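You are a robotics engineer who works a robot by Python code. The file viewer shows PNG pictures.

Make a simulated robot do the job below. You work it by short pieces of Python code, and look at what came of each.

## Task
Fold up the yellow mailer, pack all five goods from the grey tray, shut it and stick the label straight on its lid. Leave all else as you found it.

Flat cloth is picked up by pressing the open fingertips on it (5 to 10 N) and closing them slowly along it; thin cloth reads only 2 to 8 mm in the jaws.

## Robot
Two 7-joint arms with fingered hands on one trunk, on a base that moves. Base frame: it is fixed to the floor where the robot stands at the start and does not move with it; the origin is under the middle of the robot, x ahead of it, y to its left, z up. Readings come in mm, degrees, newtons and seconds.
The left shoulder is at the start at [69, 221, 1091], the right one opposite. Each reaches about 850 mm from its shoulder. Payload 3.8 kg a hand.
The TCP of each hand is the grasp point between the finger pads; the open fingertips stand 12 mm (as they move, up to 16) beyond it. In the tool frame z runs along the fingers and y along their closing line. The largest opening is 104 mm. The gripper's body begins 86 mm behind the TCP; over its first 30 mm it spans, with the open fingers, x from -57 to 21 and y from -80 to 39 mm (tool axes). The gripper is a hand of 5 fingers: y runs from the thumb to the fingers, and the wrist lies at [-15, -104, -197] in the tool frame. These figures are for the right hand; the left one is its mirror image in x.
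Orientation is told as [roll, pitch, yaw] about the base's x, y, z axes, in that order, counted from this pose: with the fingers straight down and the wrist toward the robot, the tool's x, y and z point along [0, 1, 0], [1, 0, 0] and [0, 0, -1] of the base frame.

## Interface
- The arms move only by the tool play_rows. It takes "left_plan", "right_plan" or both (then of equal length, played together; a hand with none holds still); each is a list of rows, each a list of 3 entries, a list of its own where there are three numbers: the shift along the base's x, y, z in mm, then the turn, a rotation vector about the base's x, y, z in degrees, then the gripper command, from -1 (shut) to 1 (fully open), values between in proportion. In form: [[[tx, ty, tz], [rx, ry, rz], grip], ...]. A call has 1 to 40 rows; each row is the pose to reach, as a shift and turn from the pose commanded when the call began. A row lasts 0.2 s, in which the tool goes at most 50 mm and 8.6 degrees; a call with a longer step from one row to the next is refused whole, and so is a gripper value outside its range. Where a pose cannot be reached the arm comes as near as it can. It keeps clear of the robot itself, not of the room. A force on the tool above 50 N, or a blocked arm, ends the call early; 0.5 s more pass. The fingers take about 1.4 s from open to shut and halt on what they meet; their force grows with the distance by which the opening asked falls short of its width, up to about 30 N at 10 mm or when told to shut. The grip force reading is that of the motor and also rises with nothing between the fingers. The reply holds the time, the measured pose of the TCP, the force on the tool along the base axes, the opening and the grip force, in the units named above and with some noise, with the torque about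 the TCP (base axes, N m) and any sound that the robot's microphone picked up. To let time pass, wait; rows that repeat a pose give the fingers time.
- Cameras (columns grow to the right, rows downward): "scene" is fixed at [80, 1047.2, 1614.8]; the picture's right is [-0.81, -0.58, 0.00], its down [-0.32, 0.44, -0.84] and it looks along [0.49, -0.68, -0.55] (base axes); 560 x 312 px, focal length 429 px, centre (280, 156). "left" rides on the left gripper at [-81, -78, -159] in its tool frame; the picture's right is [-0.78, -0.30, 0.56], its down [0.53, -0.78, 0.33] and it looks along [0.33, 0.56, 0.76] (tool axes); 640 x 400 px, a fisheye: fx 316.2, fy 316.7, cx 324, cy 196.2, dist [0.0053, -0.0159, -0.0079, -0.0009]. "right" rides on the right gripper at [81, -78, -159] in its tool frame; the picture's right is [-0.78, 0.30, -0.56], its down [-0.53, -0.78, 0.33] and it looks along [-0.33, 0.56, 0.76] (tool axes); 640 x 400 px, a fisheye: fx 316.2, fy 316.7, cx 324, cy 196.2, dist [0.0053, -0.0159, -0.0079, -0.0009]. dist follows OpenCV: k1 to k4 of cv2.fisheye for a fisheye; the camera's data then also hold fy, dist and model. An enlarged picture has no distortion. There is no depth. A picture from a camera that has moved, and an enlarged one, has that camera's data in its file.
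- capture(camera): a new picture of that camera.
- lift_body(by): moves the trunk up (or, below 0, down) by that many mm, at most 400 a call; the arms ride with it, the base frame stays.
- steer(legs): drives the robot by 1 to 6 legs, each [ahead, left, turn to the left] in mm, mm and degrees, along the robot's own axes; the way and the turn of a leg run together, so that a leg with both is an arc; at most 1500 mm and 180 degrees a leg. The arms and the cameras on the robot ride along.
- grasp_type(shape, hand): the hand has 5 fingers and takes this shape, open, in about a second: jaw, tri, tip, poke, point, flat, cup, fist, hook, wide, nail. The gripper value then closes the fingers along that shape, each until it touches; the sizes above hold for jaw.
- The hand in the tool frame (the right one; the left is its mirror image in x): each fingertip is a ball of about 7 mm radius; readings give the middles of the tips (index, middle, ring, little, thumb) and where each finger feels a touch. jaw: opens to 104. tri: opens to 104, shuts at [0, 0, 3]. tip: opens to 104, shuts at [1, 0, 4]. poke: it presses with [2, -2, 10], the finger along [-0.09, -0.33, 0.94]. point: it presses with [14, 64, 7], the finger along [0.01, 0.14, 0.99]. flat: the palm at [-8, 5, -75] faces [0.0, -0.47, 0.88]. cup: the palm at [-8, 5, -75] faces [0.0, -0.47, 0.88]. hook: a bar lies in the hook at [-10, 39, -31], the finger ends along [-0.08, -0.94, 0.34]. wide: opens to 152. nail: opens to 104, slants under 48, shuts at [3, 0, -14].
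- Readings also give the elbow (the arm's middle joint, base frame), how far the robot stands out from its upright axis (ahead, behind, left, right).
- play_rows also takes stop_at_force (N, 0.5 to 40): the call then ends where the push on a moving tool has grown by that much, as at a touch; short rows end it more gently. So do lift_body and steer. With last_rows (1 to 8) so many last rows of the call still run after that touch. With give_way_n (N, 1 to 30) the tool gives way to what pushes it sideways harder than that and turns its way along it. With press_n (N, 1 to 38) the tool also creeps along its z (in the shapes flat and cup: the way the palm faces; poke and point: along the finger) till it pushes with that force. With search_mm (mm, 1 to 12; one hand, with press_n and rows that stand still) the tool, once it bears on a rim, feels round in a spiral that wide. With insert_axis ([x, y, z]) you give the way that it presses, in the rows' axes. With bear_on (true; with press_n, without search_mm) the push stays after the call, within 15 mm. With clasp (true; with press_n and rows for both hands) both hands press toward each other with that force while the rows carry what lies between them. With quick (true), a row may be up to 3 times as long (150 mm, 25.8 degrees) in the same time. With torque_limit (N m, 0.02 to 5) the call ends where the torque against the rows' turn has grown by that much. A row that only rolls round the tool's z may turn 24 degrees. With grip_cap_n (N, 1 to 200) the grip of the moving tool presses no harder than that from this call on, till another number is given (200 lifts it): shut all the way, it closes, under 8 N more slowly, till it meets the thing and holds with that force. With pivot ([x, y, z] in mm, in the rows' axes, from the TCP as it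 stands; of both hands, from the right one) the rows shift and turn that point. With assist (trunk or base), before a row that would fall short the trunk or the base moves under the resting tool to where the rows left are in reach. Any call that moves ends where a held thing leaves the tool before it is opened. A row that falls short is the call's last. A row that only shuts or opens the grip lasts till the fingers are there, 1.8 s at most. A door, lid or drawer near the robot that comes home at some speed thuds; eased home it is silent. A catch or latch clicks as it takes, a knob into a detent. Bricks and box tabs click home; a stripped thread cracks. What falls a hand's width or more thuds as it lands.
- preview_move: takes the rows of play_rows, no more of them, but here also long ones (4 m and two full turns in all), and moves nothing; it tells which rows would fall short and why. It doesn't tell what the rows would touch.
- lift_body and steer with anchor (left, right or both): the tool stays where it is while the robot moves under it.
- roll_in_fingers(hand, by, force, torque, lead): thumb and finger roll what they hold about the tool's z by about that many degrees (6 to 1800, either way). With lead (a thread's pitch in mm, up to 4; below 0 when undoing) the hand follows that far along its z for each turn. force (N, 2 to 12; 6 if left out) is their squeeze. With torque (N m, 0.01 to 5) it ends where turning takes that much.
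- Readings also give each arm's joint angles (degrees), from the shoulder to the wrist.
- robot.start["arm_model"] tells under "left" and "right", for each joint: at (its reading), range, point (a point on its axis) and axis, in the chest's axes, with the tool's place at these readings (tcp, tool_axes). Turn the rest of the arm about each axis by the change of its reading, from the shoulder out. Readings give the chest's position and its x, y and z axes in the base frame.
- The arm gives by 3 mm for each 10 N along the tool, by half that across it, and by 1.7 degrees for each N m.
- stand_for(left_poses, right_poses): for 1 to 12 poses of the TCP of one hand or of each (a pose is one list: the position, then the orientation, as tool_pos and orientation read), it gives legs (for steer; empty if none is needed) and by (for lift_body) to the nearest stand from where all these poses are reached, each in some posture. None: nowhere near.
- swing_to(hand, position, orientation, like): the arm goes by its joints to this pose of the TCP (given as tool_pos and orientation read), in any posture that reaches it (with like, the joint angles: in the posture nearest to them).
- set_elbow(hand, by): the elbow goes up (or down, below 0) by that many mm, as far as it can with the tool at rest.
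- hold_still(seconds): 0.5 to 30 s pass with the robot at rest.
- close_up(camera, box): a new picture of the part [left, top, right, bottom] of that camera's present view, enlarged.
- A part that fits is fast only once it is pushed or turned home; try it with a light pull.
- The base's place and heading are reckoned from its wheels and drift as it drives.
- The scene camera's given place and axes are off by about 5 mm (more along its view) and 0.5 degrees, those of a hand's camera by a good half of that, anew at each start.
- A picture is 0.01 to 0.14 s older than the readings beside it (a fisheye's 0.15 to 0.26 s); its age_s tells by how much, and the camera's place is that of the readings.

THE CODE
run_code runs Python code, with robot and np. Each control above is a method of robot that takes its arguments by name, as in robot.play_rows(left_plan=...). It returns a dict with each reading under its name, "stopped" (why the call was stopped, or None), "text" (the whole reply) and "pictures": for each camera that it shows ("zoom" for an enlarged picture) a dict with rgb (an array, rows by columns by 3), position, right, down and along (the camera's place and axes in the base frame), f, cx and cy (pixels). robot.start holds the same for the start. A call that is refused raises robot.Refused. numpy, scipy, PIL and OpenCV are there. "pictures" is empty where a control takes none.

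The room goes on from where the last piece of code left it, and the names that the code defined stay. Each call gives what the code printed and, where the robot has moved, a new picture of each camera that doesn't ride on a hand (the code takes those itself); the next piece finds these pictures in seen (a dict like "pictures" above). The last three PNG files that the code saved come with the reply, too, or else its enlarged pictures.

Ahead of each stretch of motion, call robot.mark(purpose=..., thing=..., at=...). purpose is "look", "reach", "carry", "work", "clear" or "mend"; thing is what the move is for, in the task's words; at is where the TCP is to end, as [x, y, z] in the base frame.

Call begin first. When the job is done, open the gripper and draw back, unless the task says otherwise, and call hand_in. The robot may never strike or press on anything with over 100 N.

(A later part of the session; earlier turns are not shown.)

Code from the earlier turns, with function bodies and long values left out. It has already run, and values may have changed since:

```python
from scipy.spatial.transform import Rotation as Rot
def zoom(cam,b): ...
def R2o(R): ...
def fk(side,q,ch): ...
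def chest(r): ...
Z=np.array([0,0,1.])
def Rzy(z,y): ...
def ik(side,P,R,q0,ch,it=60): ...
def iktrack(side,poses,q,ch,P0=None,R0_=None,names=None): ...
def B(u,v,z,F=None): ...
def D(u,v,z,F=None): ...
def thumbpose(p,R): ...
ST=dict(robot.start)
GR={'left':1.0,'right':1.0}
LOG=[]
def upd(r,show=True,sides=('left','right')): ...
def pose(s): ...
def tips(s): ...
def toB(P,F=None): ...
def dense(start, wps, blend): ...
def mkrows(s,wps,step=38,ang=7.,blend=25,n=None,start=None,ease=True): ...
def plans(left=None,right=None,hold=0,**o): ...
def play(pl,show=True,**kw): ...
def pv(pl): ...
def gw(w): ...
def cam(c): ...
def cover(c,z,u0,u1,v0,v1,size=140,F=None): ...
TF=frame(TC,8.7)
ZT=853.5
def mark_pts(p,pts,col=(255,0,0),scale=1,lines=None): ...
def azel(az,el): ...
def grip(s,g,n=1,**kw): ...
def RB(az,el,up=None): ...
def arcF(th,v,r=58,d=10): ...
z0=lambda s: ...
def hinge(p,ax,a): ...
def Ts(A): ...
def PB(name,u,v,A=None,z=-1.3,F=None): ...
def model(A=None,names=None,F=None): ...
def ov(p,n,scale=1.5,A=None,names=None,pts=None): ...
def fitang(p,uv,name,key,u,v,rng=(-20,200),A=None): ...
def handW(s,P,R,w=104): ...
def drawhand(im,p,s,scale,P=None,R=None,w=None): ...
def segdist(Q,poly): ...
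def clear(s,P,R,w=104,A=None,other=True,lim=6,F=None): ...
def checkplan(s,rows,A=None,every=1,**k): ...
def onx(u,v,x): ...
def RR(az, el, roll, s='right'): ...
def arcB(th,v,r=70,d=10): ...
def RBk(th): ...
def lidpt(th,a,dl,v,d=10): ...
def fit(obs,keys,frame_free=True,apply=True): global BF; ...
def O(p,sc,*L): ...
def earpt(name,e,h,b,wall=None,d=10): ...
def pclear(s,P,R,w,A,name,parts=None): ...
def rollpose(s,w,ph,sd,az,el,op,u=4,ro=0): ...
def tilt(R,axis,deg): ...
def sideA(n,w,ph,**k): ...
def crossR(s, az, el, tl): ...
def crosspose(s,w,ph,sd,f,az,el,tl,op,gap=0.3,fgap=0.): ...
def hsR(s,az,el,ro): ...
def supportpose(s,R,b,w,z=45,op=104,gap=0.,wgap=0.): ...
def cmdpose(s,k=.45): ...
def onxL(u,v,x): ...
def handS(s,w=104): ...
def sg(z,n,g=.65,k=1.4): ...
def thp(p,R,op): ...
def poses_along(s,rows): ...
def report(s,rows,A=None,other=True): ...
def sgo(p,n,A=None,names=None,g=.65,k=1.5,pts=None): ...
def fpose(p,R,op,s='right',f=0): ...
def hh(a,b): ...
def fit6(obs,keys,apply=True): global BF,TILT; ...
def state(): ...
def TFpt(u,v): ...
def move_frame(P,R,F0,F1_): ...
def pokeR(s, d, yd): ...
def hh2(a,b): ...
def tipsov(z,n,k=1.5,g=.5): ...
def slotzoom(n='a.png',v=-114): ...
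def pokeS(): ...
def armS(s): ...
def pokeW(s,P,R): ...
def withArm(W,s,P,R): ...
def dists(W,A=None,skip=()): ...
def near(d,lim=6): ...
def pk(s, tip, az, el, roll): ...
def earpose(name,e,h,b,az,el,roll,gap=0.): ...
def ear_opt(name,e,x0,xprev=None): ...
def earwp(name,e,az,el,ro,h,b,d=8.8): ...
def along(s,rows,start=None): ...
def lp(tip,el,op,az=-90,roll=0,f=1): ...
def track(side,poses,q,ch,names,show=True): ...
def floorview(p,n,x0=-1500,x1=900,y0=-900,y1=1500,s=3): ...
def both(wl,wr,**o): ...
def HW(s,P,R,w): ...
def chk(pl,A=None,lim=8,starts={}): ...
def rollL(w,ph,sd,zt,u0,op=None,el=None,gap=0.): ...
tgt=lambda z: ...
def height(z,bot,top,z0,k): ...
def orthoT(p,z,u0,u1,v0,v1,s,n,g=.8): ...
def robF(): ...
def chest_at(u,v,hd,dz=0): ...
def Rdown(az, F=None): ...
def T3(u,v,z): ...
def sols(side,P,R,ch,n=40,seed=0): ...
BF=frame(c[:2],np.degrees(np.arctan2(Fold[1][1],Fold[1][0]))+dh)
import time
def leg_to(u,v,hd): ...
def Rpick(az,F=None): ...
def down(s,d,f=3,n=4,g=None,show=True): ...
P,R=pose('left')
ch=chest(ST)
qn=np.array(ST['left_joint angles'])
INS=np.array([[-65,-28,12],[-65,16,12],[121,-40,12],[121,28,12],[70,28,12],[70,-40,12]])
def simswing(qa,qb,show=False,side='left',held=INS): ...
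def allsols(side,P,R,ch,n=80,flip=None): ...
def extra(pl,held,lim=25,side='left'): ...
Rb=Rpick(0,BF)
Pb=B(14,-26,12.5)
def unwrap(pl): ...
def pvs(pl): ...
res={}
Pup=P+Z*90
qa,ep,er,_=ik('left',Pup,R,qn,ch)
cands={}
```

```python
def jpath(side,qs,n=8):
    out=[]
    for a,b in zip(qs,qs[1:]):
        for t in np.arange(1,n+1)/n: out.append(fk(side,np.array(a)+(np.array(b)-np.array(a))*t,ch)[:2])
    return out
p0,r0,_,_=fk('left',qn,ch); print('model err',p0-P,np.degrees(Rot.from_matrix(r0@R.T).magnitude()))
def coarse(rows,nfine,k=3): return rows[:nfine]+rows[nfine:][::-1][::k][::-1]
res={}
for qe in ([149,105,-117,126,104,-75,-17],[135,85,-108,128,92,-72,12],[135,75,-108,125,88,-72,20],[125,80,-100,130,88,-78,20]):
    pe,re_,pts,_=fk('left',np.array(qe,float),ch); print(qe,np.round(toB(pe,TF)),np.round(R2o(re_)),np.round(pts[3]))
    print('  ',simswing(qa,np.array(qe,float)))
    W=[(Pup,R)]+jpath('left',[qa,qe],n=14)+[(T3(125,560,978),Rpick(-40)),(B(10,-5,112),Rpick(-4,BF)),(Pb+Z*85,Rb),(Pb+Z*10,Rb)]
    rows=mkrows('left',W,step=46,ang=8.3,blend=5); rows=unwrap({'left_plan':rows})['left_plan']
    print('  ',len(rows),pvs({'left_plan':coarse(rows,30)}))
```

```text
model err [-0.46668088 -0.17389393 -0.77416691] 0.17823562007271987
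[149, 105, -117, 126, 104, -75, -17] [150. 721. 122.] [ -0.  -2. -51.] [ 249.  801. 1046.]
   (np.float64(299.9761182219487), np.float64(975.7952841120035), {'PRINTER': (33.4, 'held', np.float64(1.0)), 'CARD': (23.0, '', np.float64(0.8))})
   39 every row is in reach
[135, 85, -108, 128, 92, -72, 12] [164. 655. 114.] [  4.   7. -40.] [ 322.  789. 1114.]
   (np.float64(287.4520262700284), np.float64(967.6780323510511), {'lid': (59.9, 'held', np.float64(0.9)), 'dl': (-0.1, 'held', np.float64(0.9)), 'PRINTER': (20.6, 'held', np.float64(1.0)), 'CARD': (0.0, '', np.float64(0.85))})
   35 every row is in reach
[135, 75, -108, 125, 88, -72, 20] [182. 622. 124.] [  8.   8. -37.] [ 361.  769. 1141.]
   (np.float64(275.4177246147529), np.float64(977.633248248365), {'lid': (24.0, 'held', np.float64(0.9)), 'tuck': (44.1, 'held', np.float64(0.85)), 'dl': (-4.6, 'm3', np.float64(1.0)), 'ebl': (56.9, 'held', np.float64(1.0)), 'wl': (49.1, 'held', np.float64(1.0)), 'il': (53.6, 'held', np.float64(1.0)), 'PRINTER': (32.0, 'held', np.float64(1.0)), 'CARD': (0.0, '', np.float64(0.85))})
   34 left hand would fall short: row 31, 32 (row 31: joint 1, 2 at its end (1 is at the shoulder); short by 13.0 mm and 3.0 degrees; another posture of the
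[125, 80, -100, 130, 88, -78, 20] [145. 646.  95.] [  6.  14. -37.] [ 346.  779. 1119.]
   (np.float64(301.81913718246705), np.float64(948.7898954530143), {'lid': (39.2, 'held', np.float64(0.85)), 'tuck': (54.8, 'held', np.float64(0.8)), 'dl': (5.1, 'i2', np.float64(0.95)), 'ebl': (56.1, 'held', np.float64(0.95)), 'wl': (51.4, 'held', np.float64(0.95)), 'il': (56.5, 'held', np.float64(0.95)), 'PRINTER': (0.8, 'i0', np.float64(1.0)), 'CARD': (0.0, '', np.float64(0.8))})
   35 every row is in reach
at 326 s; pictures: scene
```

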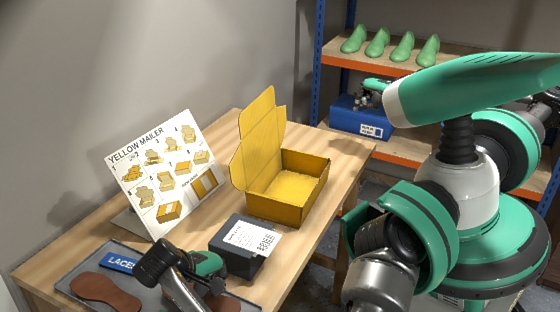

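```python
def build(qs,tail,n=7):
    W=[(P+Z*55,R)]+jpath('left',qs,n=n)+tail
    return unwrap({'left_plan':mkrows('left',W,step=46,ang=8.3,blend=12)})
tail=[(T3(125,560,980),Rpick(-40)),(B(10,-5,112),Rpick(-4,BF)),(Pb+Z*85,Rb),(Pb+Z*10,Rb)]
opts={'1':[qa,[150,104,-113,114,-45,62,135],[148,98,-114,124,28,0,66],[145,92,-112,131,85,-58,14],[140,86,-108,133,92,-73,14]],
      '2':[qa,[150,104,-113,116,-45,62,135],[150,100,-116,128,28,0,66],[150,95,-118,134,85,-58,14],[145,90,-113,135,92,-73,14]],
      '3':[qa,[148,108,-112,116,-40,66,125],[148,106,-114,124,30,0,55],[148,103,-116,130,88,-56,5],[145,95,-113,133,96,-74,3]]}
for k,qs in opts.items():
    p_=build([np.array(q,float) for q in qs],tail); rows=p_['left_plan']; res[k]=p_
    print(k,len(rows),pvs({'left_plan':coarse(rows,30)}))
    test=coarse(rows,26)[:-1]; test=test+[[ (np.array(test[-1][0])-130*BF[2]).tolist(),test[-1][1],-1]]
    print('  far right:',pvs({'left_plan':test}))
    print('  ',[np.round(toB(a[0],TF)).astype(int).tolist() for a in along('left',rows)][::3]); extra(p_,INS,30)
```

```text
1 34 every row is in reach
  far right: every row is in reach
   [[113, 827, 64], [147, 767, 166], [184, 687, 245], [191, 640, 330], [233, 631, 397], [281, 640, 350], [268, 640, 260], [211, 640, 186], [141, 628, 135], [133, 511, 122], [149, 412, 113], [156, 380, 22]]
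19 {'dl': (27.5, 'held')}
20 {'dl': (13.8, 'held')}
22 {'dl': (26.8, 'm2')}
26 {'dl': (25.9, 'held')}
27 {'dl': (24.7, 'held')}
28 {'dl': (15.2, 'held'), 'PRINTER': (29.9, 'held')}
29 {'dl': (19.5, 'held'), 'wl': (27.3, 'held'), 'il': (26.0, 'held')}
30 {'lid': (29.4, 'm2'), 'ebl': (29.2, 'held'), 'wl': (25.7, 'held'), 'il': (25.7, 'held')}
31 {'lid': (23.5, 'm2'), 'efl': (21.9, 'held'), 'ebl': (21.3, 'held'), 'wl': (23.6, 'held'), 'il': (17.7, 'held'), 'efr': (28.3, 'held'), 'ebr': (26.4, 'held'), 'wr': (28.3, 'held'), 'ir': (22.3, 'held')}
32 {'b': (20.1, 'm2'), 'lid': (20.7, 'm2'), 'efl': (20.7, 'held'), 'ebl': (20.7, 'held'), 'wl': (23.8, 'held'), 'il': (17.9, 'held'), 'efr': (24.7, 'held'), 'ebr': (24.7, 'held'), 'wr': (27.7, 'held'), 'ir': (21.7, 'held')}
33 {'b': (17.8, 'm2'), 'lid': (23.5, 'm3'), 'efl': (20.7, 'held'), 'ebl': (20.7, 'held'), 'wl': (23.7, 'held'), 'il': (17.9, 'held'), 'efr': (24.7, 'held'), 'ebr': (24.7, 'held'), 'wr': (27.7, 'held'), 'ir': (21.7, 'held')}
2 34 every row is in reach
  far right: every row is in reach
   [[113, 827, 64], [144, 763, 166], [173, 674, 245], [175, 627, 328], [213, 618, 392], [261, 628, 342], [251, 632, 250], [195, 637, 174], [134, 630, 131], [133, 511, 122], [149, 412, 113], [156, 380, 22]]
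19 {'dl': (23.8, 'held')}
20 {'dl': (29.1, 'held')}
21 {'dl': (28.2, 'i2')}
26 {'dl': (25.9, 'held')}
27 {'dl': (24.7, 'held')}
28 {'dl': (15.2, 'held'), 'PRINTER': (29.9, 'held')}
29 {'dl': (19.5, 'held'), 'wl': (27.3, 'held'), 'il': (26.0, 'held')}
30 {'lid': (29.4, 'm2'), 'ebl': (29.2, 'held'), 'wl': (25.7, 'held'), 'il': (25.6, 'held')}
31 {'lid': (23.5, 'm2'), 'efl': (21.9, 'held'), 'ebl': (21.3, 'held'), 'wl': (23.6, 'held'), 'il': (17.7, 'held'), 'efr': (28.3, 'held'), 'ebr': (26.4, 'held'), 'wr': (28.3, 'held'), 'ir': (22.3, 'held')}
32 {'b': (20.1, 'm2'), 'lid': (20.7, 'm2'), 'efl': (20.7, 'held'), 'ebl': (20.7, 'held'), 'wl': (23.8, 'held'), 'il': (17.9, 'held'), 'efr': (24.7, 'held'), 'ebr': (24.7, 'held'), 'wr': (27.7, 'held'), 'ir': (21.7, 'held')}
33 {'b': (17.8, 'm2'), 'lid': (23.5, 'm3'), 'efl': (20.7, 'held'), 'ebl': (20.7, 'held'), 'wl': (23.7, 'held'), 'il': (17.9, 'held'), 'efr': (24.7, 'held'), 'ebr': (24.7, 'held'), 'wr': (27.7, 'held'), 'ir': (21.7, 'held')}
3 36 every row is in reach
  far right: every row is in reach
   [[113, 827, 64], [136, 766, 163], [160, 691, 237], [181, 662, 319], [228, 674, 386], [286, 704, 360], [288, 703, 270], [236, 688, 188], [164, 674, 140], [128, 584, 127], [138, 477, 119], [155, 380, 90]]
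28 {'dl': (25.8, 'held')}
29 {'dl': (24.7, 'held')}
30 {'dl': (15.1, 'held'), 'PRINTER': (29.9, 'held')}
31 {'dl': (19.6, 'held'), 'wl': (27.4, 'held'), 'il': (26.0, 'held')}
32 {'lid': (29.4, 'm2'), 'ebl': (29.1, 'held'), 'wl': (25.6, 'held'), 'il': (25.6, 'held')}
33 {'lid': (23.5, 'm2'), 'efl': (21.9, 'held'), 'ebl': (21.3, 'held'), 'wl': (23.6, 'held'), 'il': (17.7, 'held'), 'efr': (28.2, 'held'), 'ebr': (26.4, 'held'), 'wr': (28.2, 'held'), 'ir': (22.2, 'held')}
34 {'b': (20.1, 'm2'), 'lid': (20.7, 'm2'), 'efl': (20.7, 'held'), 'ebl': (20.7, 'held'), 'wl': (23.8, 'held'), 'il': (17.9, 'held'), 'efr': (24.7, 'held'), 'ebr': (24.7, 'held'), 'wr': (27.7, 'held'), 'ir': (21.7, 'held')}
35 {'b': (17.8, 'm2'), 'lid': (23.5, 'm3'), 'efl': (20.7, 'held'), 'ebl': (20.7, 'held'), 'wl': (23.7, 'held'), 'il': (17.9, 'held'), 'efr': (24.7, 'held'), 'ebr': (24.7, 'held'), 'wr': (27.7, 'held'), 'ir': (21.7, 'held')}
at 326 s; pictures: scene
```

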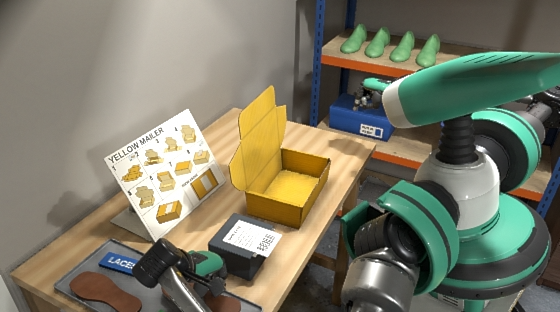

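```python
W=[(P+Z*55,R)]+jpath('left',[np.array(q,float) for q in opts['3']],n=7)+[(T3(120,610,982),Rpick(-40))]
pl=unwrap({'left_plan':mkrows('left',W,step=46,ang=8.3,blend=12)})
extra(pl,INS,30); t=pvs(pl); print(len(pl['left_plan']),t)
if t.startswith('every'):
    play(pl); time.sleep(.3); pL=cam('left'); sgo(pL,'a.png')
```

```text
28 every row is in reach
t 327.9 stopped: stopped in row 6 (left hand): the held thing left the tool; the commanded pose is now the measured one | left joints allow a turn about the tool's z of: [90.0, -40.0] / stopped in row 6 (left hand): the held thing left the tool; the commanded pose is now the measured one
  L [552.0, 612.7, 1009.8] [4.0, -12.3, -79.6] F [0.9, -0.1, -0.9] w 13.3 g 0.0 elb [ 234.  802. 1039.] q [146, 109, -110, 112, -52, 87, 123]
  R [577.5, -70.6, 1011.5] [11.1, -25.9, -10.0] F [-0.2, -0.4, -0.4] w 0.0 g 0.0 elb [  86. -210. 1117.] q [81, 102, -61, 136, 59, -38, 56]
at 328 s; pictures: scene, a.png
```

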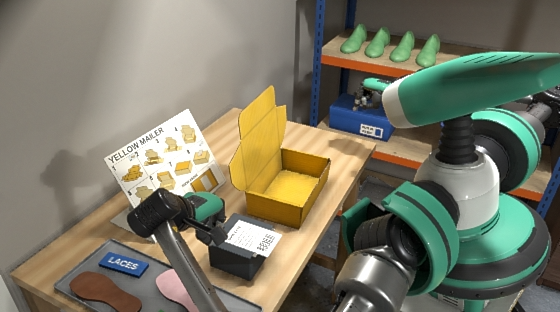

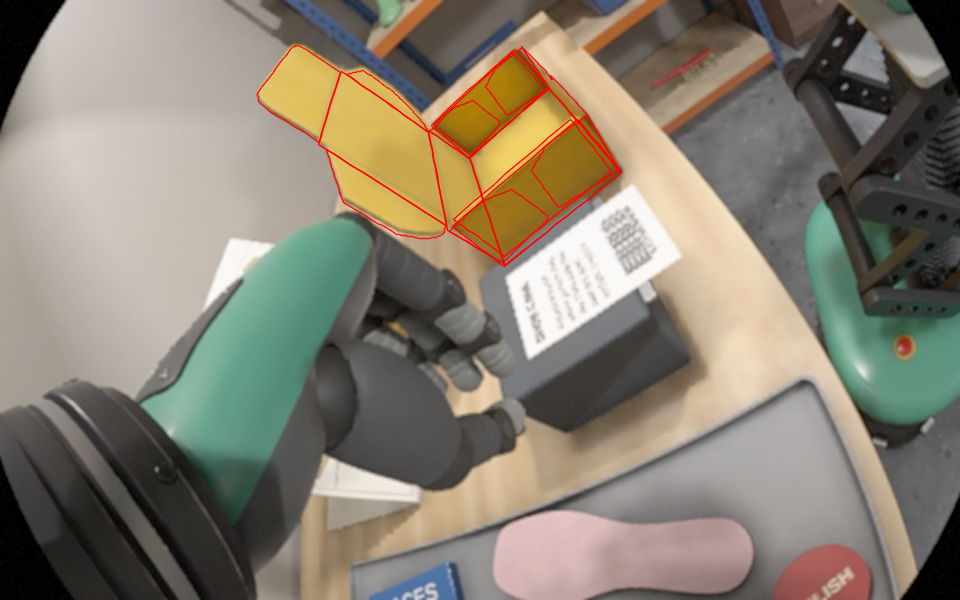

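```python
print(LOG[-1])
zs=zoom('scene',[40,220,280,312]); sg(zs,'a.png',g=.9,k=1.8)
zi=zoom('left',[300,300,600,400]); sg(zi,'b.png',g=.9,k=1.4)
orthoT(pL,860,-10,480,740,980,2.2,'c.png');
```

```text
time_s: 327.9
left_tool_pos: [552.0, 612.7, 1009.8]
left_orientation: [4.0, -12.3, -79.6]
left_wrist_force: [0.9, -0.1, -0.9]
left_wrist_torque: [0.0, 0.02, 0.0]
left_width: 13.3
left_grasp_force: 0.0
left_shape: jaw
left_fingertips: [[-5.5, 10.6, 4.2], [11.2, 11.7, 3.1], [28.9, 14.7, 0.2], [42.2, 9.2, -11.7], [0.2, -16.2, 3.2]]
left_joint angles: [145.9, 108.6, -109.5, 112.4, -52.1, 87.2, 123.0]
left_elbow: [233.5, 802.5, 1038.8]
right_tool_pos: [577.5, -70.6, 1011.5]
right_orientation: [11.1, -25.9, -10.0]
right_wrist_force: [-0.2, -0.4, -0.4]
right_wrist_torque: [0.01, -0.01, -0.02]
right_width: 0.0
right_grasp_force: 0.0
right_shape: poke
right_fingertips: [[2.9, 1.2, 3.5], [-9.4, -4.6, -46.8], [-25.2, -7.3, -54.6], [-37.3, -9.0, -60.4], [5.6, -3.1, -41.2]]
right_joint angles: [80.8, 101.8, -61.4, 135.5, 59.3, -38.2, 56.2]
right_elbow: [85.9, -209.5, 1117.4]
left joints allow a turn about the tool's z of: [90.0, -40.0]
trunk travel left (down, up): [-176.0, 280.0]
robot x, y, heading: [127.1, 304.6, -8.9]
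stands out: [533.0, 380.0, 563.0, 582.0]
chest position: [156.0, 298.8, 1100.4]
chest axes: [[0.9668, -0.1531, -0.2045], [0.1564, 0.9877, -0.0004], [0.2021, -0.0316, 0.9789]]
stopped in row 6 (left hand): the held thing left the tool; the commanded pose is now the measured one
at 328 s; pictures: a.png, b.png, c.png
```

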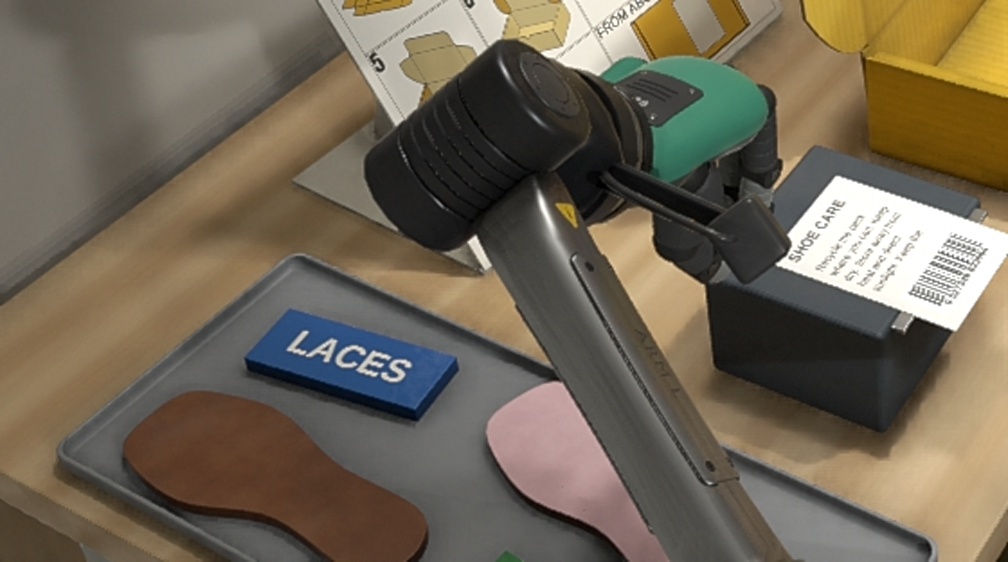

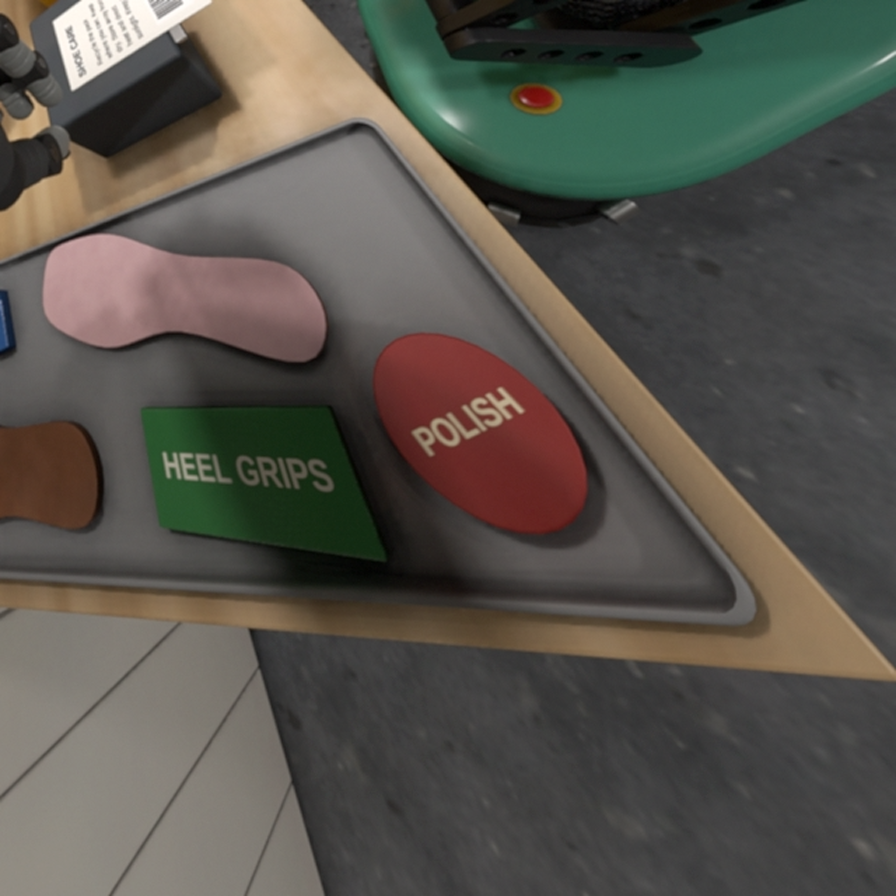

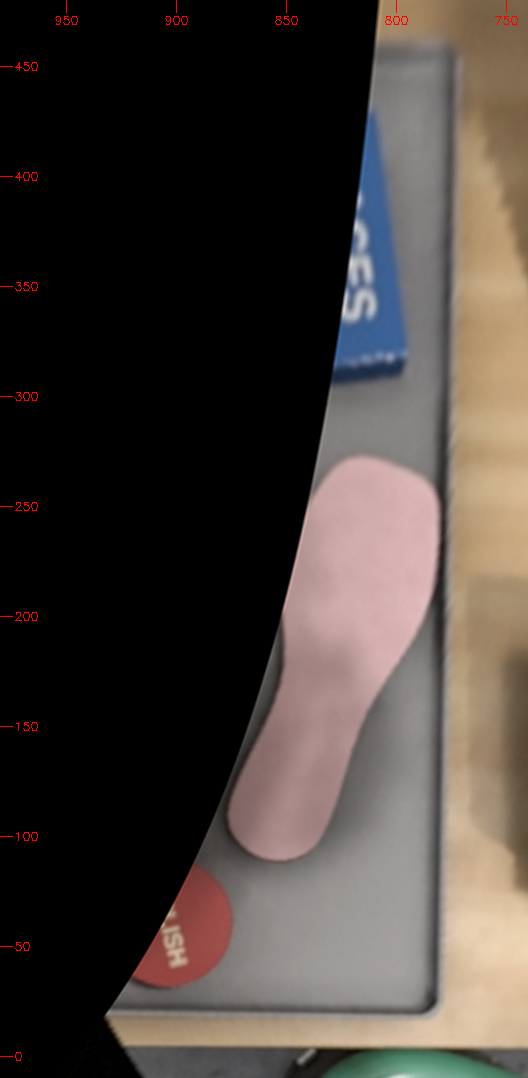

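```python
pD=pL; orthoT(zi,860,70,290,770,900,4,'a.png')
Pg=T3(160,836,900); Rg=Rpick(-105)
ch=chest(ST); qn=np.array(ST['left_joint angles'])
S=allsols('left',Pg+Z*40,Rg,ch,n=80,flip=-1)
for s in S: print('  ',round(s[0]),np.round(s[1]).astype(int).tolist(),np.round(toB(s[2],TF)+[0,0,ZT]))
```

```text
26 [58, 100, -46, 96, 135, -89, -88] [-120. 1002. 1129.]
   24 [43, 104, -35, 96, 140, -86, -92] [-120.  999. 1152.]
   16 [28, 112, -28, 96, 148, -82, -98] [-118.  987. 1190.]
   2 [16, 123, -27, 96, 162, -77, -109] [-108.  958. 1242.]
   5 [8, 70, 29, 96, 112, -110, -75] [ -97.  983. 1006.]
   13 [-11, 78, 40, 96, 120, -102, -78] [-108.  997. 1045.]
   9 [-57, 83, 78, 96, 127, -96, -83] [-116. 1004. 1084.]
   19 [120, 97, -99, 96, 127, -96, -83] [-116. 1004. 1086.]
   23 [79, 98, -63, 96, 132, -92, -86] [-119. 1004. 1110.]
   0 [130, -3, 108, 96, -112, -110, -172] [  55.  655. 1221.]
   7 [143, 3, 120, 96, -124, -98, -165] [  28.  694. 1274.]
at 328 s; pictures: a.png
```

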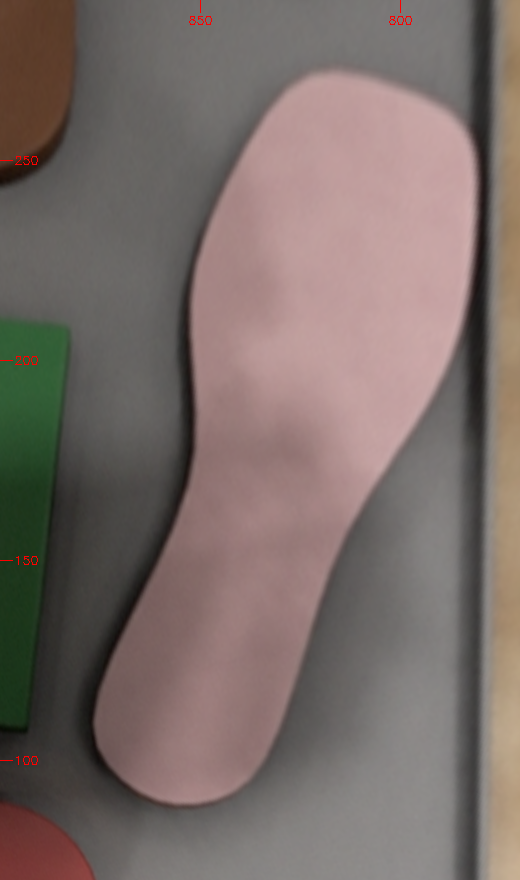

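```python
Pg=T3(162,833.5,885); Rg=Rdown(-107)
robot.mark(purpose='mend',thing='insole that slipped back into the tray',at=np.round(Pg).tolist())
upd(robot.grasp_type(shape='nail',hand='left'),sides=('left',)); GR['left']=1; print(ST['left_fingertips'])
qn=np.array(ST['left_joint angles']); ch=chest(ST)
qe,ep,er,_=ik('left',Pg+Z*60,Rg,np.array([135,98,-108,98,125,-96,-83.]),ch); print(np.round(qe),ep)
qs=[qn,np.array([147,106,-112,112,-30,60,103.]),np.array([146,104,-113,112,35,0,36.]),np.array([143,101,-112,106,95,-60,-40.]),qe]
W=jpath('left',qs,n=6); W=[(a,b,gw(48)) for a,b in W]+[(Pg,Rg,gw(48))]
pl=unwrap({'left_plan':mkrows('left',W,step=48,ang=8.4,blend=12)}); rows=pl['left_plan']
print(len(rows),pvs(pl)); extra(pl,np.zeros((1,3)),40)
print([np.round(toB(a[0],TF)).astype(int).tolist() for a in along('left',rows)][::2])
tail=[(Pg+Z*85,Rg),(T3(130,700,975),Rdown(-70)),(T3(118,590,975),Rdown(-38)),(B(-10,40,115),Rdown(-8,BF)),(B(8,-20,100),Rdown(0,BF)),(B(8,-20,0),Rdown(0,BF))]
P0,R0=pose('left')
def row(P_,R_,g=-1): return [(P_-P0).tolist(),Rot.from_matrix(R_@R0.T).as_rotvec(degrees=True).tolist(),g]
print('with carry:',pvs(unwrap({'left_plan':rows+[row(*w) for w in tail]})))
```

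```text
t 329.1 stopped: None | 
  L [552.5, 613.3, 1008.4] [4.0, -12.2, -79.6] F [0.3, -0.1, 0.0] w 97.1 g 0.1 elb [ 234.  802. 1039.] q [146, 109, -110, 112, -52, 87, 123]
[[-0.9, 56.4, 2.8], [8.7, -5.6, -43.7], [25.4, -8.7, -53.5], [36.1, -9.3, -59.4], [0.2, -56.3, 2.4]]
[ 133.   96. -110.   96.  125.  -98.  -83.] 0.003712064491628766
33 every row is in reach
32 {'PRINTER': (38.2, 'r2')}
[[136, 772, 157], [142, 762, 166], [158, 733, 195], [185, 702, 248], [210, 691, 304], [244, 703, 357], [287, 736, 389], [331, 778, 379], [362, 819, 335], [368, 843, 275], [352, 849, 218], [321, 843, 174], [284, 836, 140], [246, 835, 111], [207, 834, 95], [169, 834, 91], [162, 834, 32]]
with carry: every row is in reach
at 330 s; pictures: scene
```

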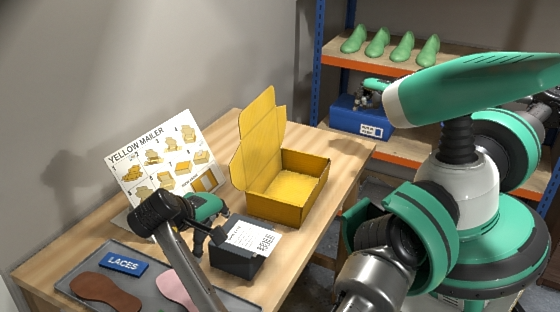

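```python
W2=W[:-1]+[(Pg+Z*35,Rg,gw(48))]
pl=unwrap({'left_plan':mkrows('left',W2,step=48,ang=8.4,blend=12)})
t=pvs(pl); print(t)
if t.startswith('every'):
    play(pl); print(ST['left_fingertips']); time.sleep(.3)
    z=zoom('left',[220,120,460,380]); sg(z,'a.png',g=.8,k=1.4)
    orthoT(z,860,80,240,780,890,5.5,'b.png'); print(np.round(toB(tips('left'),TF)+[0,0,ZT],1))
```

```text
every row is in reach
t 340.0 stopped: None | left joints allow a turn about the tool's z of: [40.0, -90.0]
  L [570.7, 675.3, 919.2] [0.4, -0.2, -98.0] F [0.3, 0.2, 0.3] w 48.7 g 0.1 elb [ 271.  800. 1114.] q [71, 98, -59, 97, 131, -89, -89]
  R [577.5, -71.1, 1011.3] [11.1, -25.9, -10.0] F [0.2, -0.4, 0.9] w 0.0 g 0.1 elb [  86. -210. 1119.] q [81, 102, -62, 135, 59, -38, 56]
[[-2.1, 29.9, -14.3], [9.0, -2.6, -46.5], [24.6, -7.1, -55.1], [35.8, -8.6, -62.7], [-0.6, -31.6, -14.2]]
[[151.5 805.2 933.6]
 [171.3 833.4 965.8]
 [187.5 833.2 974.4]
 [198.6 831.5 982.1]
 [170.6 863.7 933.3]]
at 340 s; pictures: scene, a.png, b.png
```

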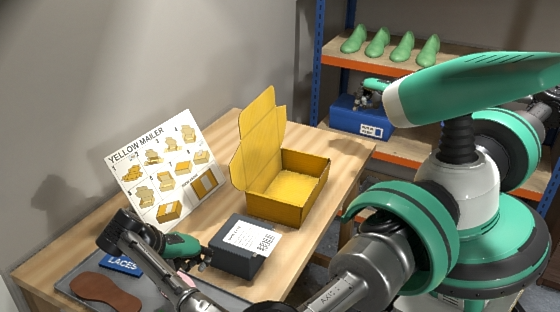

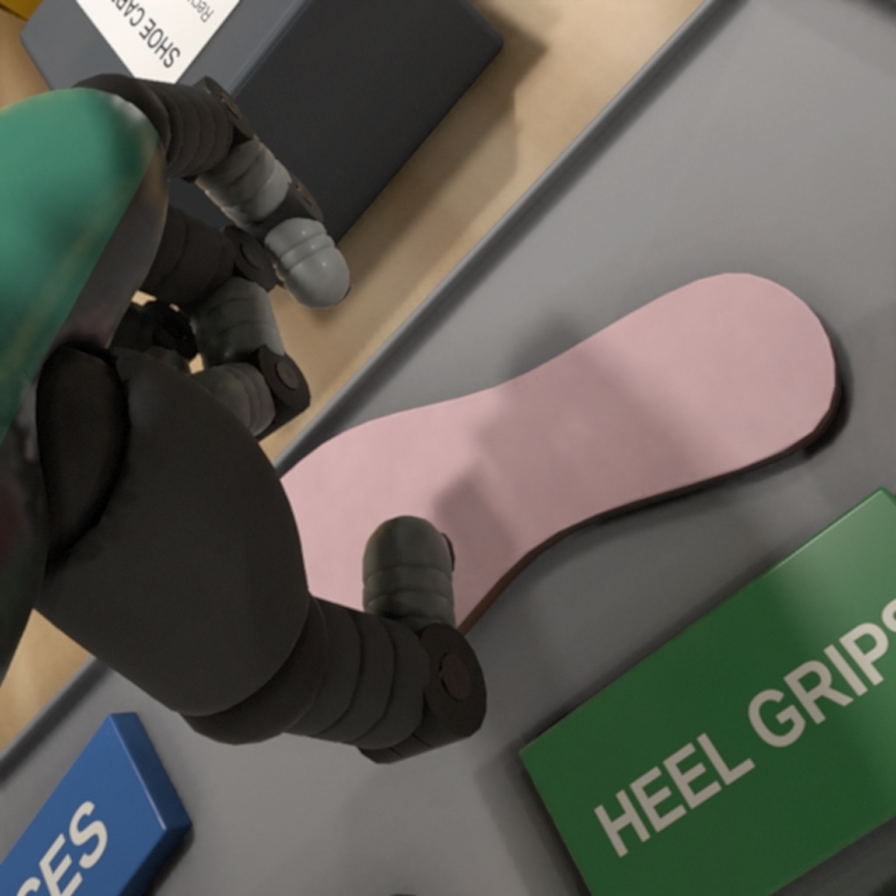

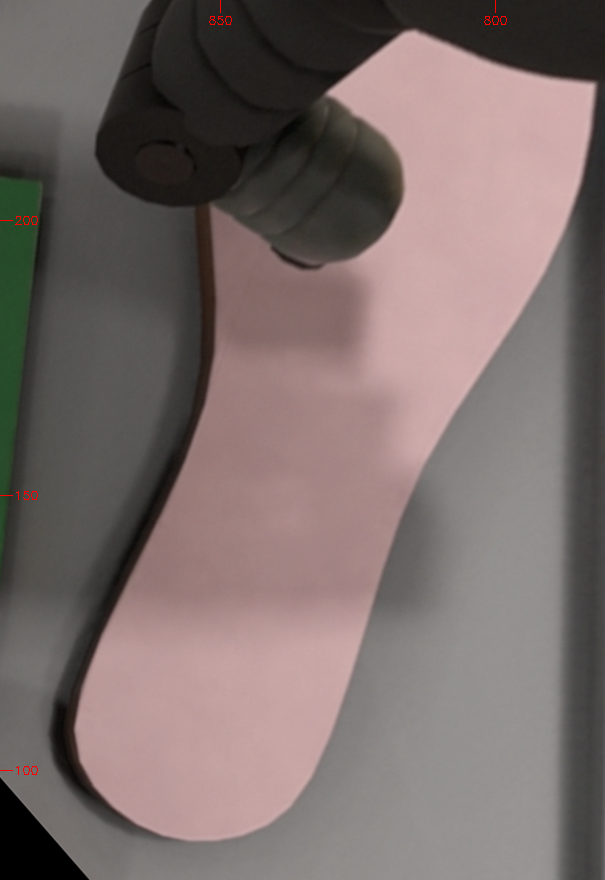

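```python
P,R=pose('left')
Pn=T3(161.3,832.3,857)
play(plans(left=[(Pn,Rg,gw(48.5))],step=24)); time.sleep(.3)
z=zoom('left',[250,150,400,320]); tipsov(z,'a.png',k=1.4,g=.7)
orthoT(z,860,120,200,790,880,9,'b.png'); print(np.round(toB(tips('left'),TF)+[0,0,ZT],1))
```

```text
t 341.5 stopped: None | left joints allow a turn about the tool's z of: [100.0, -80.0]
  L [569.4, 672.8, 857.3] [-0.1, 0.1, -98.5] F [-0.6, 0.7, -0.7] w 48.3 g 0.2 elb [ 274.  800. 1106.] q [66, 96, -64, 97, 130, -82, -95]
  R [577.5, -71.0, 1011.3] [11.1, -25.9, -10.0] F [0.4, -0.4, -0.2] w 0.0 g 0.1 elb [  86. -210. 1119.] q [81, 102, -62, 135, 59, -38, 56]
[[149.7 803.  871.6]
 [170.  830.7 903.8]
 [186.2 830.3 912.4]
 [197.4 828.4 920. ]
 [168.6 861.6 871. ]]
at 341 s; pictures: scene, a.png, b.png
```

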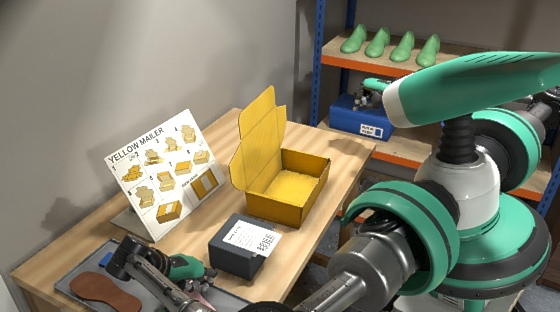

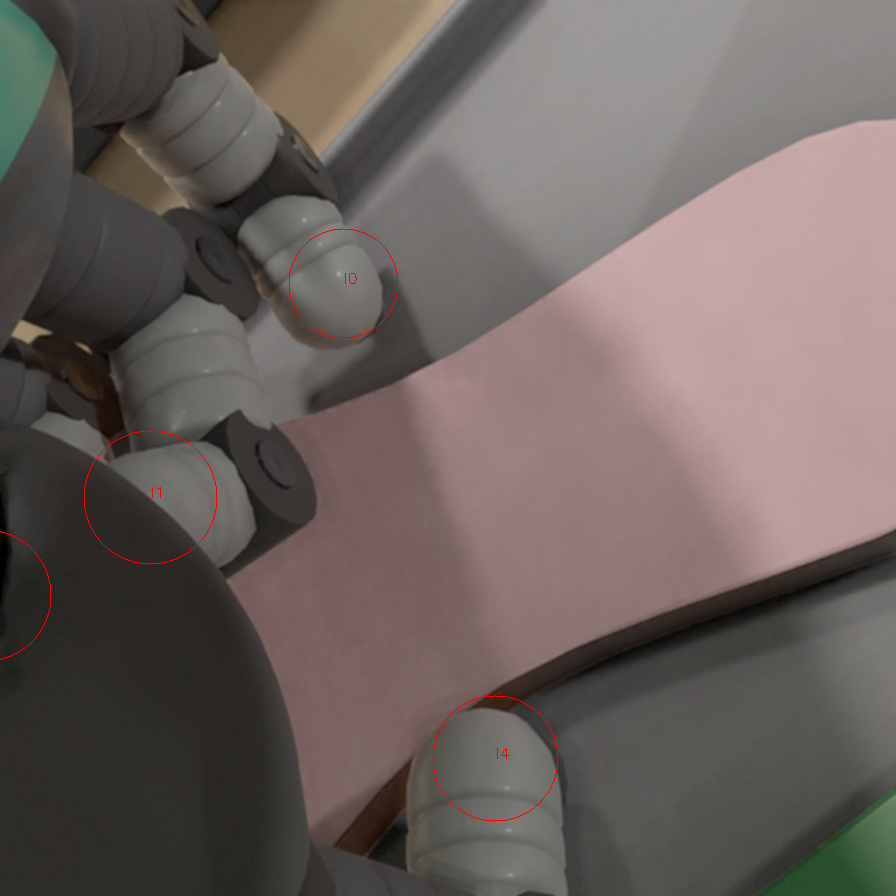

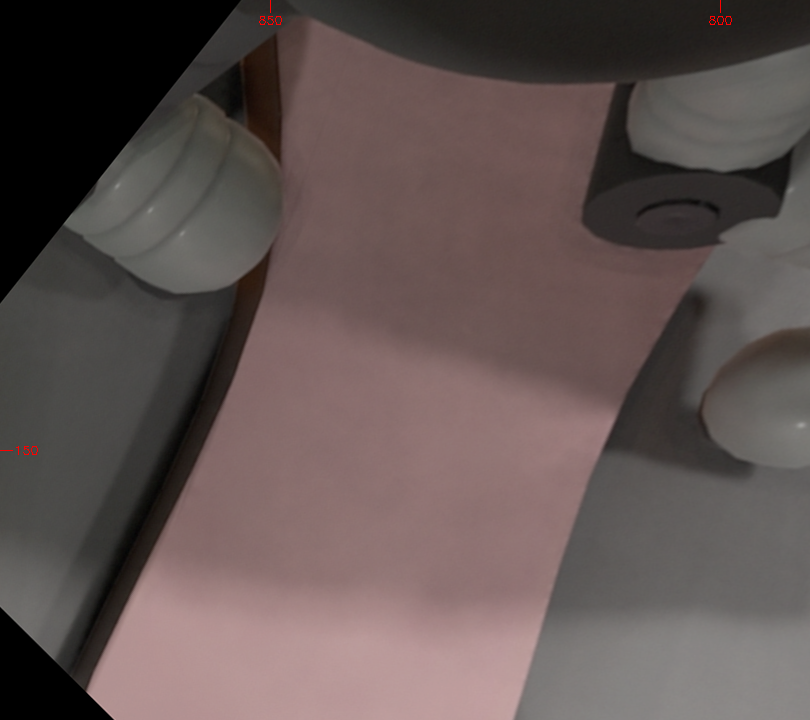

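```python
down('left',-0.5*TF[2]-14*Z,f=3,n=3)
print(np.round(toB(tips('left'),TF)+[0,0,ZT],1)[[0,4]])
if ST['left_tool_pos'][2]<851.5:
    play({'left_plan':[[[0,0,0],[0,0,0],-1]]*3},press_n=3,grip_cap_n=5)
    print(ST['left_fingertips'])
    time.sleep(.3); z=zoom('left',[250,150,400,320]); sg(z,'a.png',g=.7,k=1.4)
```

```text
t 342.8 stopped: stopped in row 3 (left hand): the force on the tool changed by as much as was asked; the commanded pose now lies on the row's line, as far along as the tool got | left joints allow a turn about the tool's z of: [100.0, -80.0] / stopped in row 3 (left hand): the force on the tool changed by as much as was asked; the commanded pose now lies on the row's line, as far along as the tool got
  L [570.3, 672.8, 848.2] [-0.2, 0.4, -98.4] F [1.0, -0.2, 1.4] w 48.6 g 0.1 elb [ 277.  799. 1105.] q [66, 96, -64, 96, 130, -81, -95]
     left_touch [None, None, None, None, [1.0, -55.8, -13.8]]
  R [577.4, -71.1, 1011.2] [11.1, -25.9, -10.0] F [-0.6, -0.1, 0.7] w 0.0 g 0.1 elb [  86. -210. 1119.] q [81, 102, -62, 135, 59, -38, 56]
[[150.7 802.7 862.3]
 [169.4 861.4 862. ]]
t 344.7 stopped: None | left joints allow a turn about the tool's z of: [100.0, -80.0]
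  L [570.1, 673.9, 847.8] [0.0, 0.2, -98.5] F [1.3, -0.3, 3.7] w 36.9 g 4.9 elb [ 277.  799. 1105.] q [65, 96, -64, 96, 130, -80, -96]
     left_mean force [0.48, -0.09, 3.01]
     left_touch [[-0.4, 20.9, -10.0], None, None, None, [1.4, -20.9, -11.9]]
  R [578.1, -71.1, 1011.0] [11.1, -25.9, -10.0] F [0.0, -0.6, -0.3] w 0.0 g 0.0 elb [  86. -210. 1119.] q [81, 102, -62, 135, 59, -38, 56]
     right_mean force [0.05, -0.22, -0.33]
[[-2.1, 24.9, -14.3], [8.3, -2.5, -55.7], [25.5, -6.5, -62.0], [37.0, -7.1, -69.7], [-1.9, -27.1, -14.5]]
at 345 s; pictures: scene, a.png
```

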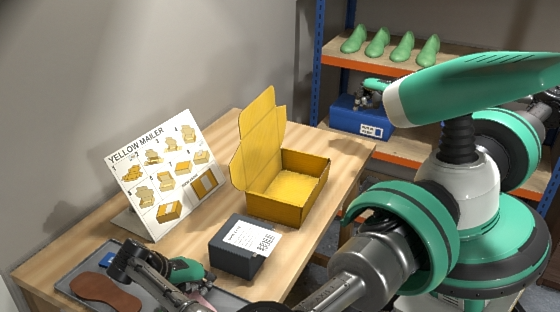

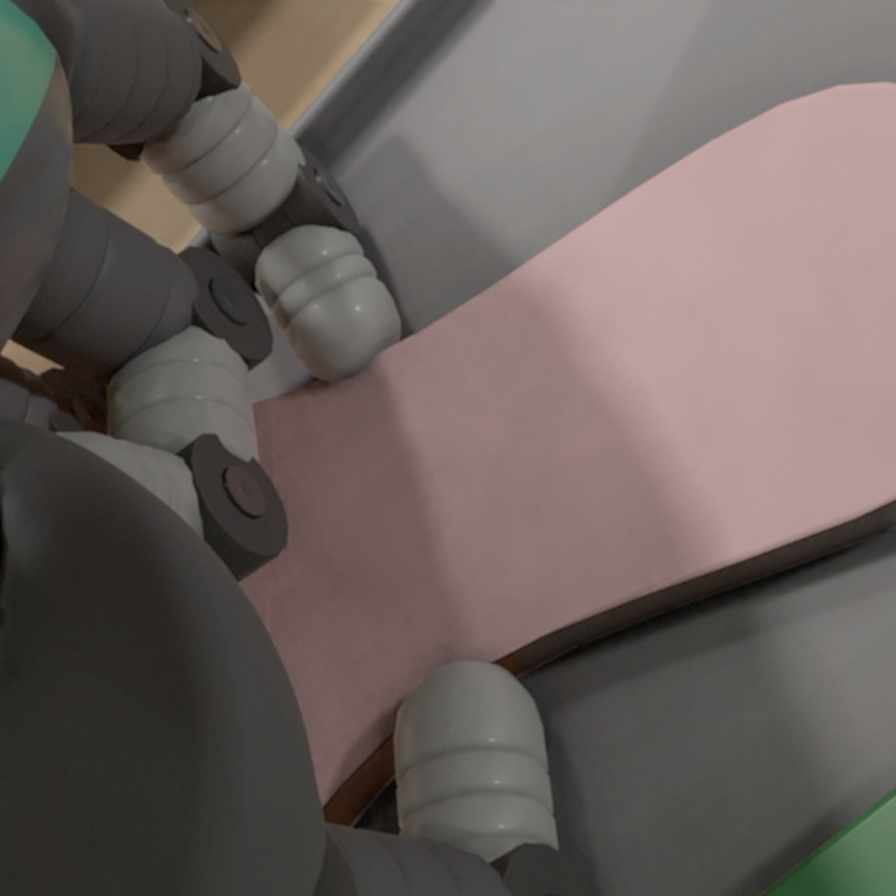

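```python
play({'left_plan':[[[0,0,3],[0,0,0],-1],[[0,0,8],[0,0,0],-1]]}); print(ST['left_fingertips'])
time.sleep(.3); z=zoom('left',[220,120,460,380]); sg(z,'a.png',g=.7,k=1.2)
upd(robot.hold_still(seconds=1.0),sides=('left',)); print(ST['left_fingertips'])
z=zoom('left',[220,120,460,380]); sg(z,'b.png',g=.7,k=1.2)
```

```text
t 345.6 stopped: None | left joints allow a turn about the tool's z of: [100.0, -80.0]
  L [568.9, 672.5, 853.5] [-0.1, 0.2, -98.5] F [0.4, -0.2, -0.3] w 36.3 g 5.1 elb [ 273.  796. 1112.] q [66, 96, -64, 97, 130, -81, -95]
     left_touch [[0.9, 20.0, -10.8], None, None, None, [-0.5, -20.8, -12.0]]
  R [578.3, -70.8, 1011.1] [11.1, -25.9, -10.0] F [0.0, 0.0, 0.2] w 0.0 g 0.0 elb [  86. -210. 1119.] q [81, 102, -62, 135, 59, -38, 56]
[[-2.1, 24.9, -14.3], [9.6, -1.4, -57.4], [24.5, -4.6, -63.9], [37.1, -6.2, -69.4], [-1.9, -27.1, -14.5]]
t 346.6 stopped: None | 
  L [569.2, 672.6, 853.6] [-0.1, 0.2, -98.5] F [0.8, 0.0, 0.6] w 36.3 g 5.0 elb [ 273.  796. 1112.] q [66, 96, -64, 97, 130, -81, -95]
     left_mean force [-0.13, 0.22, -0.31]
     left_touch [[0.7, 20.3, -11.6], None, None, None, [-0.5, -21.2, -12.1]]
[[-2.1, 24.9, -14.3], [9.6, -1.4, -57.4], [24.5, -4.6, -63.9], [37.1, -6.2, -69.4], [-1.9, -27.1, -14.5]]
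at 347 s; pictures: scene, a.png, b.png
```

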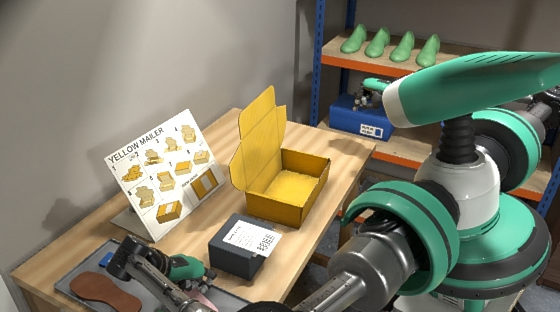

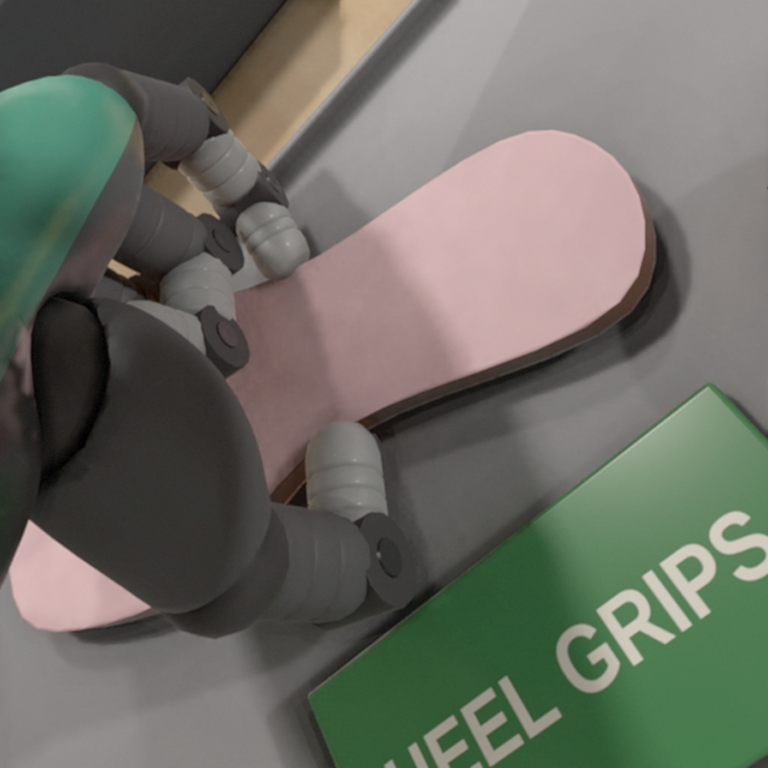

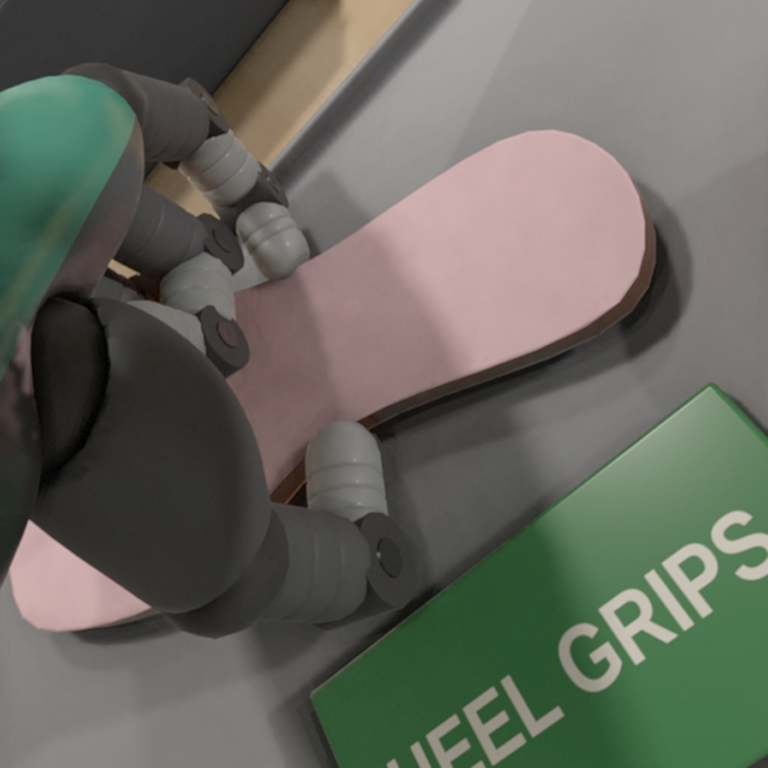

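```python
INS=np.array([[-73,-20,-6],[-73,20,-6],[113,-26,-6],[113,26,-6],[70,34,-6],[70,-34,-6]])
P,R=pose('left'); Rb=Rdown(0,BF); Pb=B(8,-20,-6.3)
robot.mark(purpose='carry',thing='insole',at=np.round(Pb).tolist())
pl=plans(left=[(P+Z*40,R),(T3(158,822,958),Rdown(-98))],step=20,blend=20)
play(pl); print(ST['left_fingertips'])
time.sleep(.3); z=zoom('left',[220,120,460,380]); sg(z,'b.png',g=.7,k=1.2)
tail=[(T3(135,715,962),Rdown(-72)),(T3(118,600,962),Rdown(-38)),(B(-18,70,103),Rdown(-13,BF)),(B(6,-14,92),Rdown(-1,BF)),(Pb+Z*70,Rb),(Pb+Z*9,Rb)]
pl=plans(left=tail,step=34,ang=6.5,blend=25); print(len(pl['left_plan']),pvs(pl)); extra(pl,INS,22)
```

```text
t 348.5 stopped: None | left joints allow a turn about the tool's z of: [40.0, -250.0]
  L [569.8, 662.8, 959.4] [-0.1, -0.2, -89.4] F [0.1, 0.6, 0.5] w 36.3 g 5.0 elb [ 258.  802. 1123.] q [71, 100, -54, 100, 133, -87, -78]
     left_touch [[0.9, 20.3, -11.5], None, None, None, [-0.2, -21.0, -11.8]]
  R [578.4, -70.7, 1011.0] [11.1, -25.9, -10.0] F [-0.5, 0.3, -0.1] w 0.0 g 0.0 elb [  86. -210. 1119.] q [81, 102, -62, 135, 59, -38, 56]
[[-2.1, 24.9, -14.3], [9.6, -1.4, -57.4], [24.5, -4.6, -63.9], [37.1, -6.2, -69.4], [-1.9, -27.1, -14.5]]
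20 every row is in reach
3 {'PRINTER': (20.1, 'm0')}
4 {'PRINTER': (20.4, 'm0')}
5 {'PRINTER': (20.5, 'm0')}
6 {'PRINTER': (20.5, 'm0')}
7 {'PRINTER': (20.5, 'i0')}
8 {'PRINTER': (20.5, 'i0')}
9 {'PRINTER': (21.1, 'm0')}
11 {'wl': (19.7, 'i0'), 'il': (20.9, 'i0')}
12 {'wl': (17.5, 'm0'), 'il': (16.0, 'm0')}
13 {'il': (20.1, 'r0')}
16 {'il': (19.9, 'held')}
17 {'il': (19.8, 'held'), 'ir': (19.9, 'held')}
18 {'il': (19.9, 'held'), 'ir': (19.7, 'held')}
19 {'b': (21.1, 'm2'), 'il': (19.9, 'held'), 'ir': (19.7, 'held')}
at 349 s; pictures: scene, b.png
```

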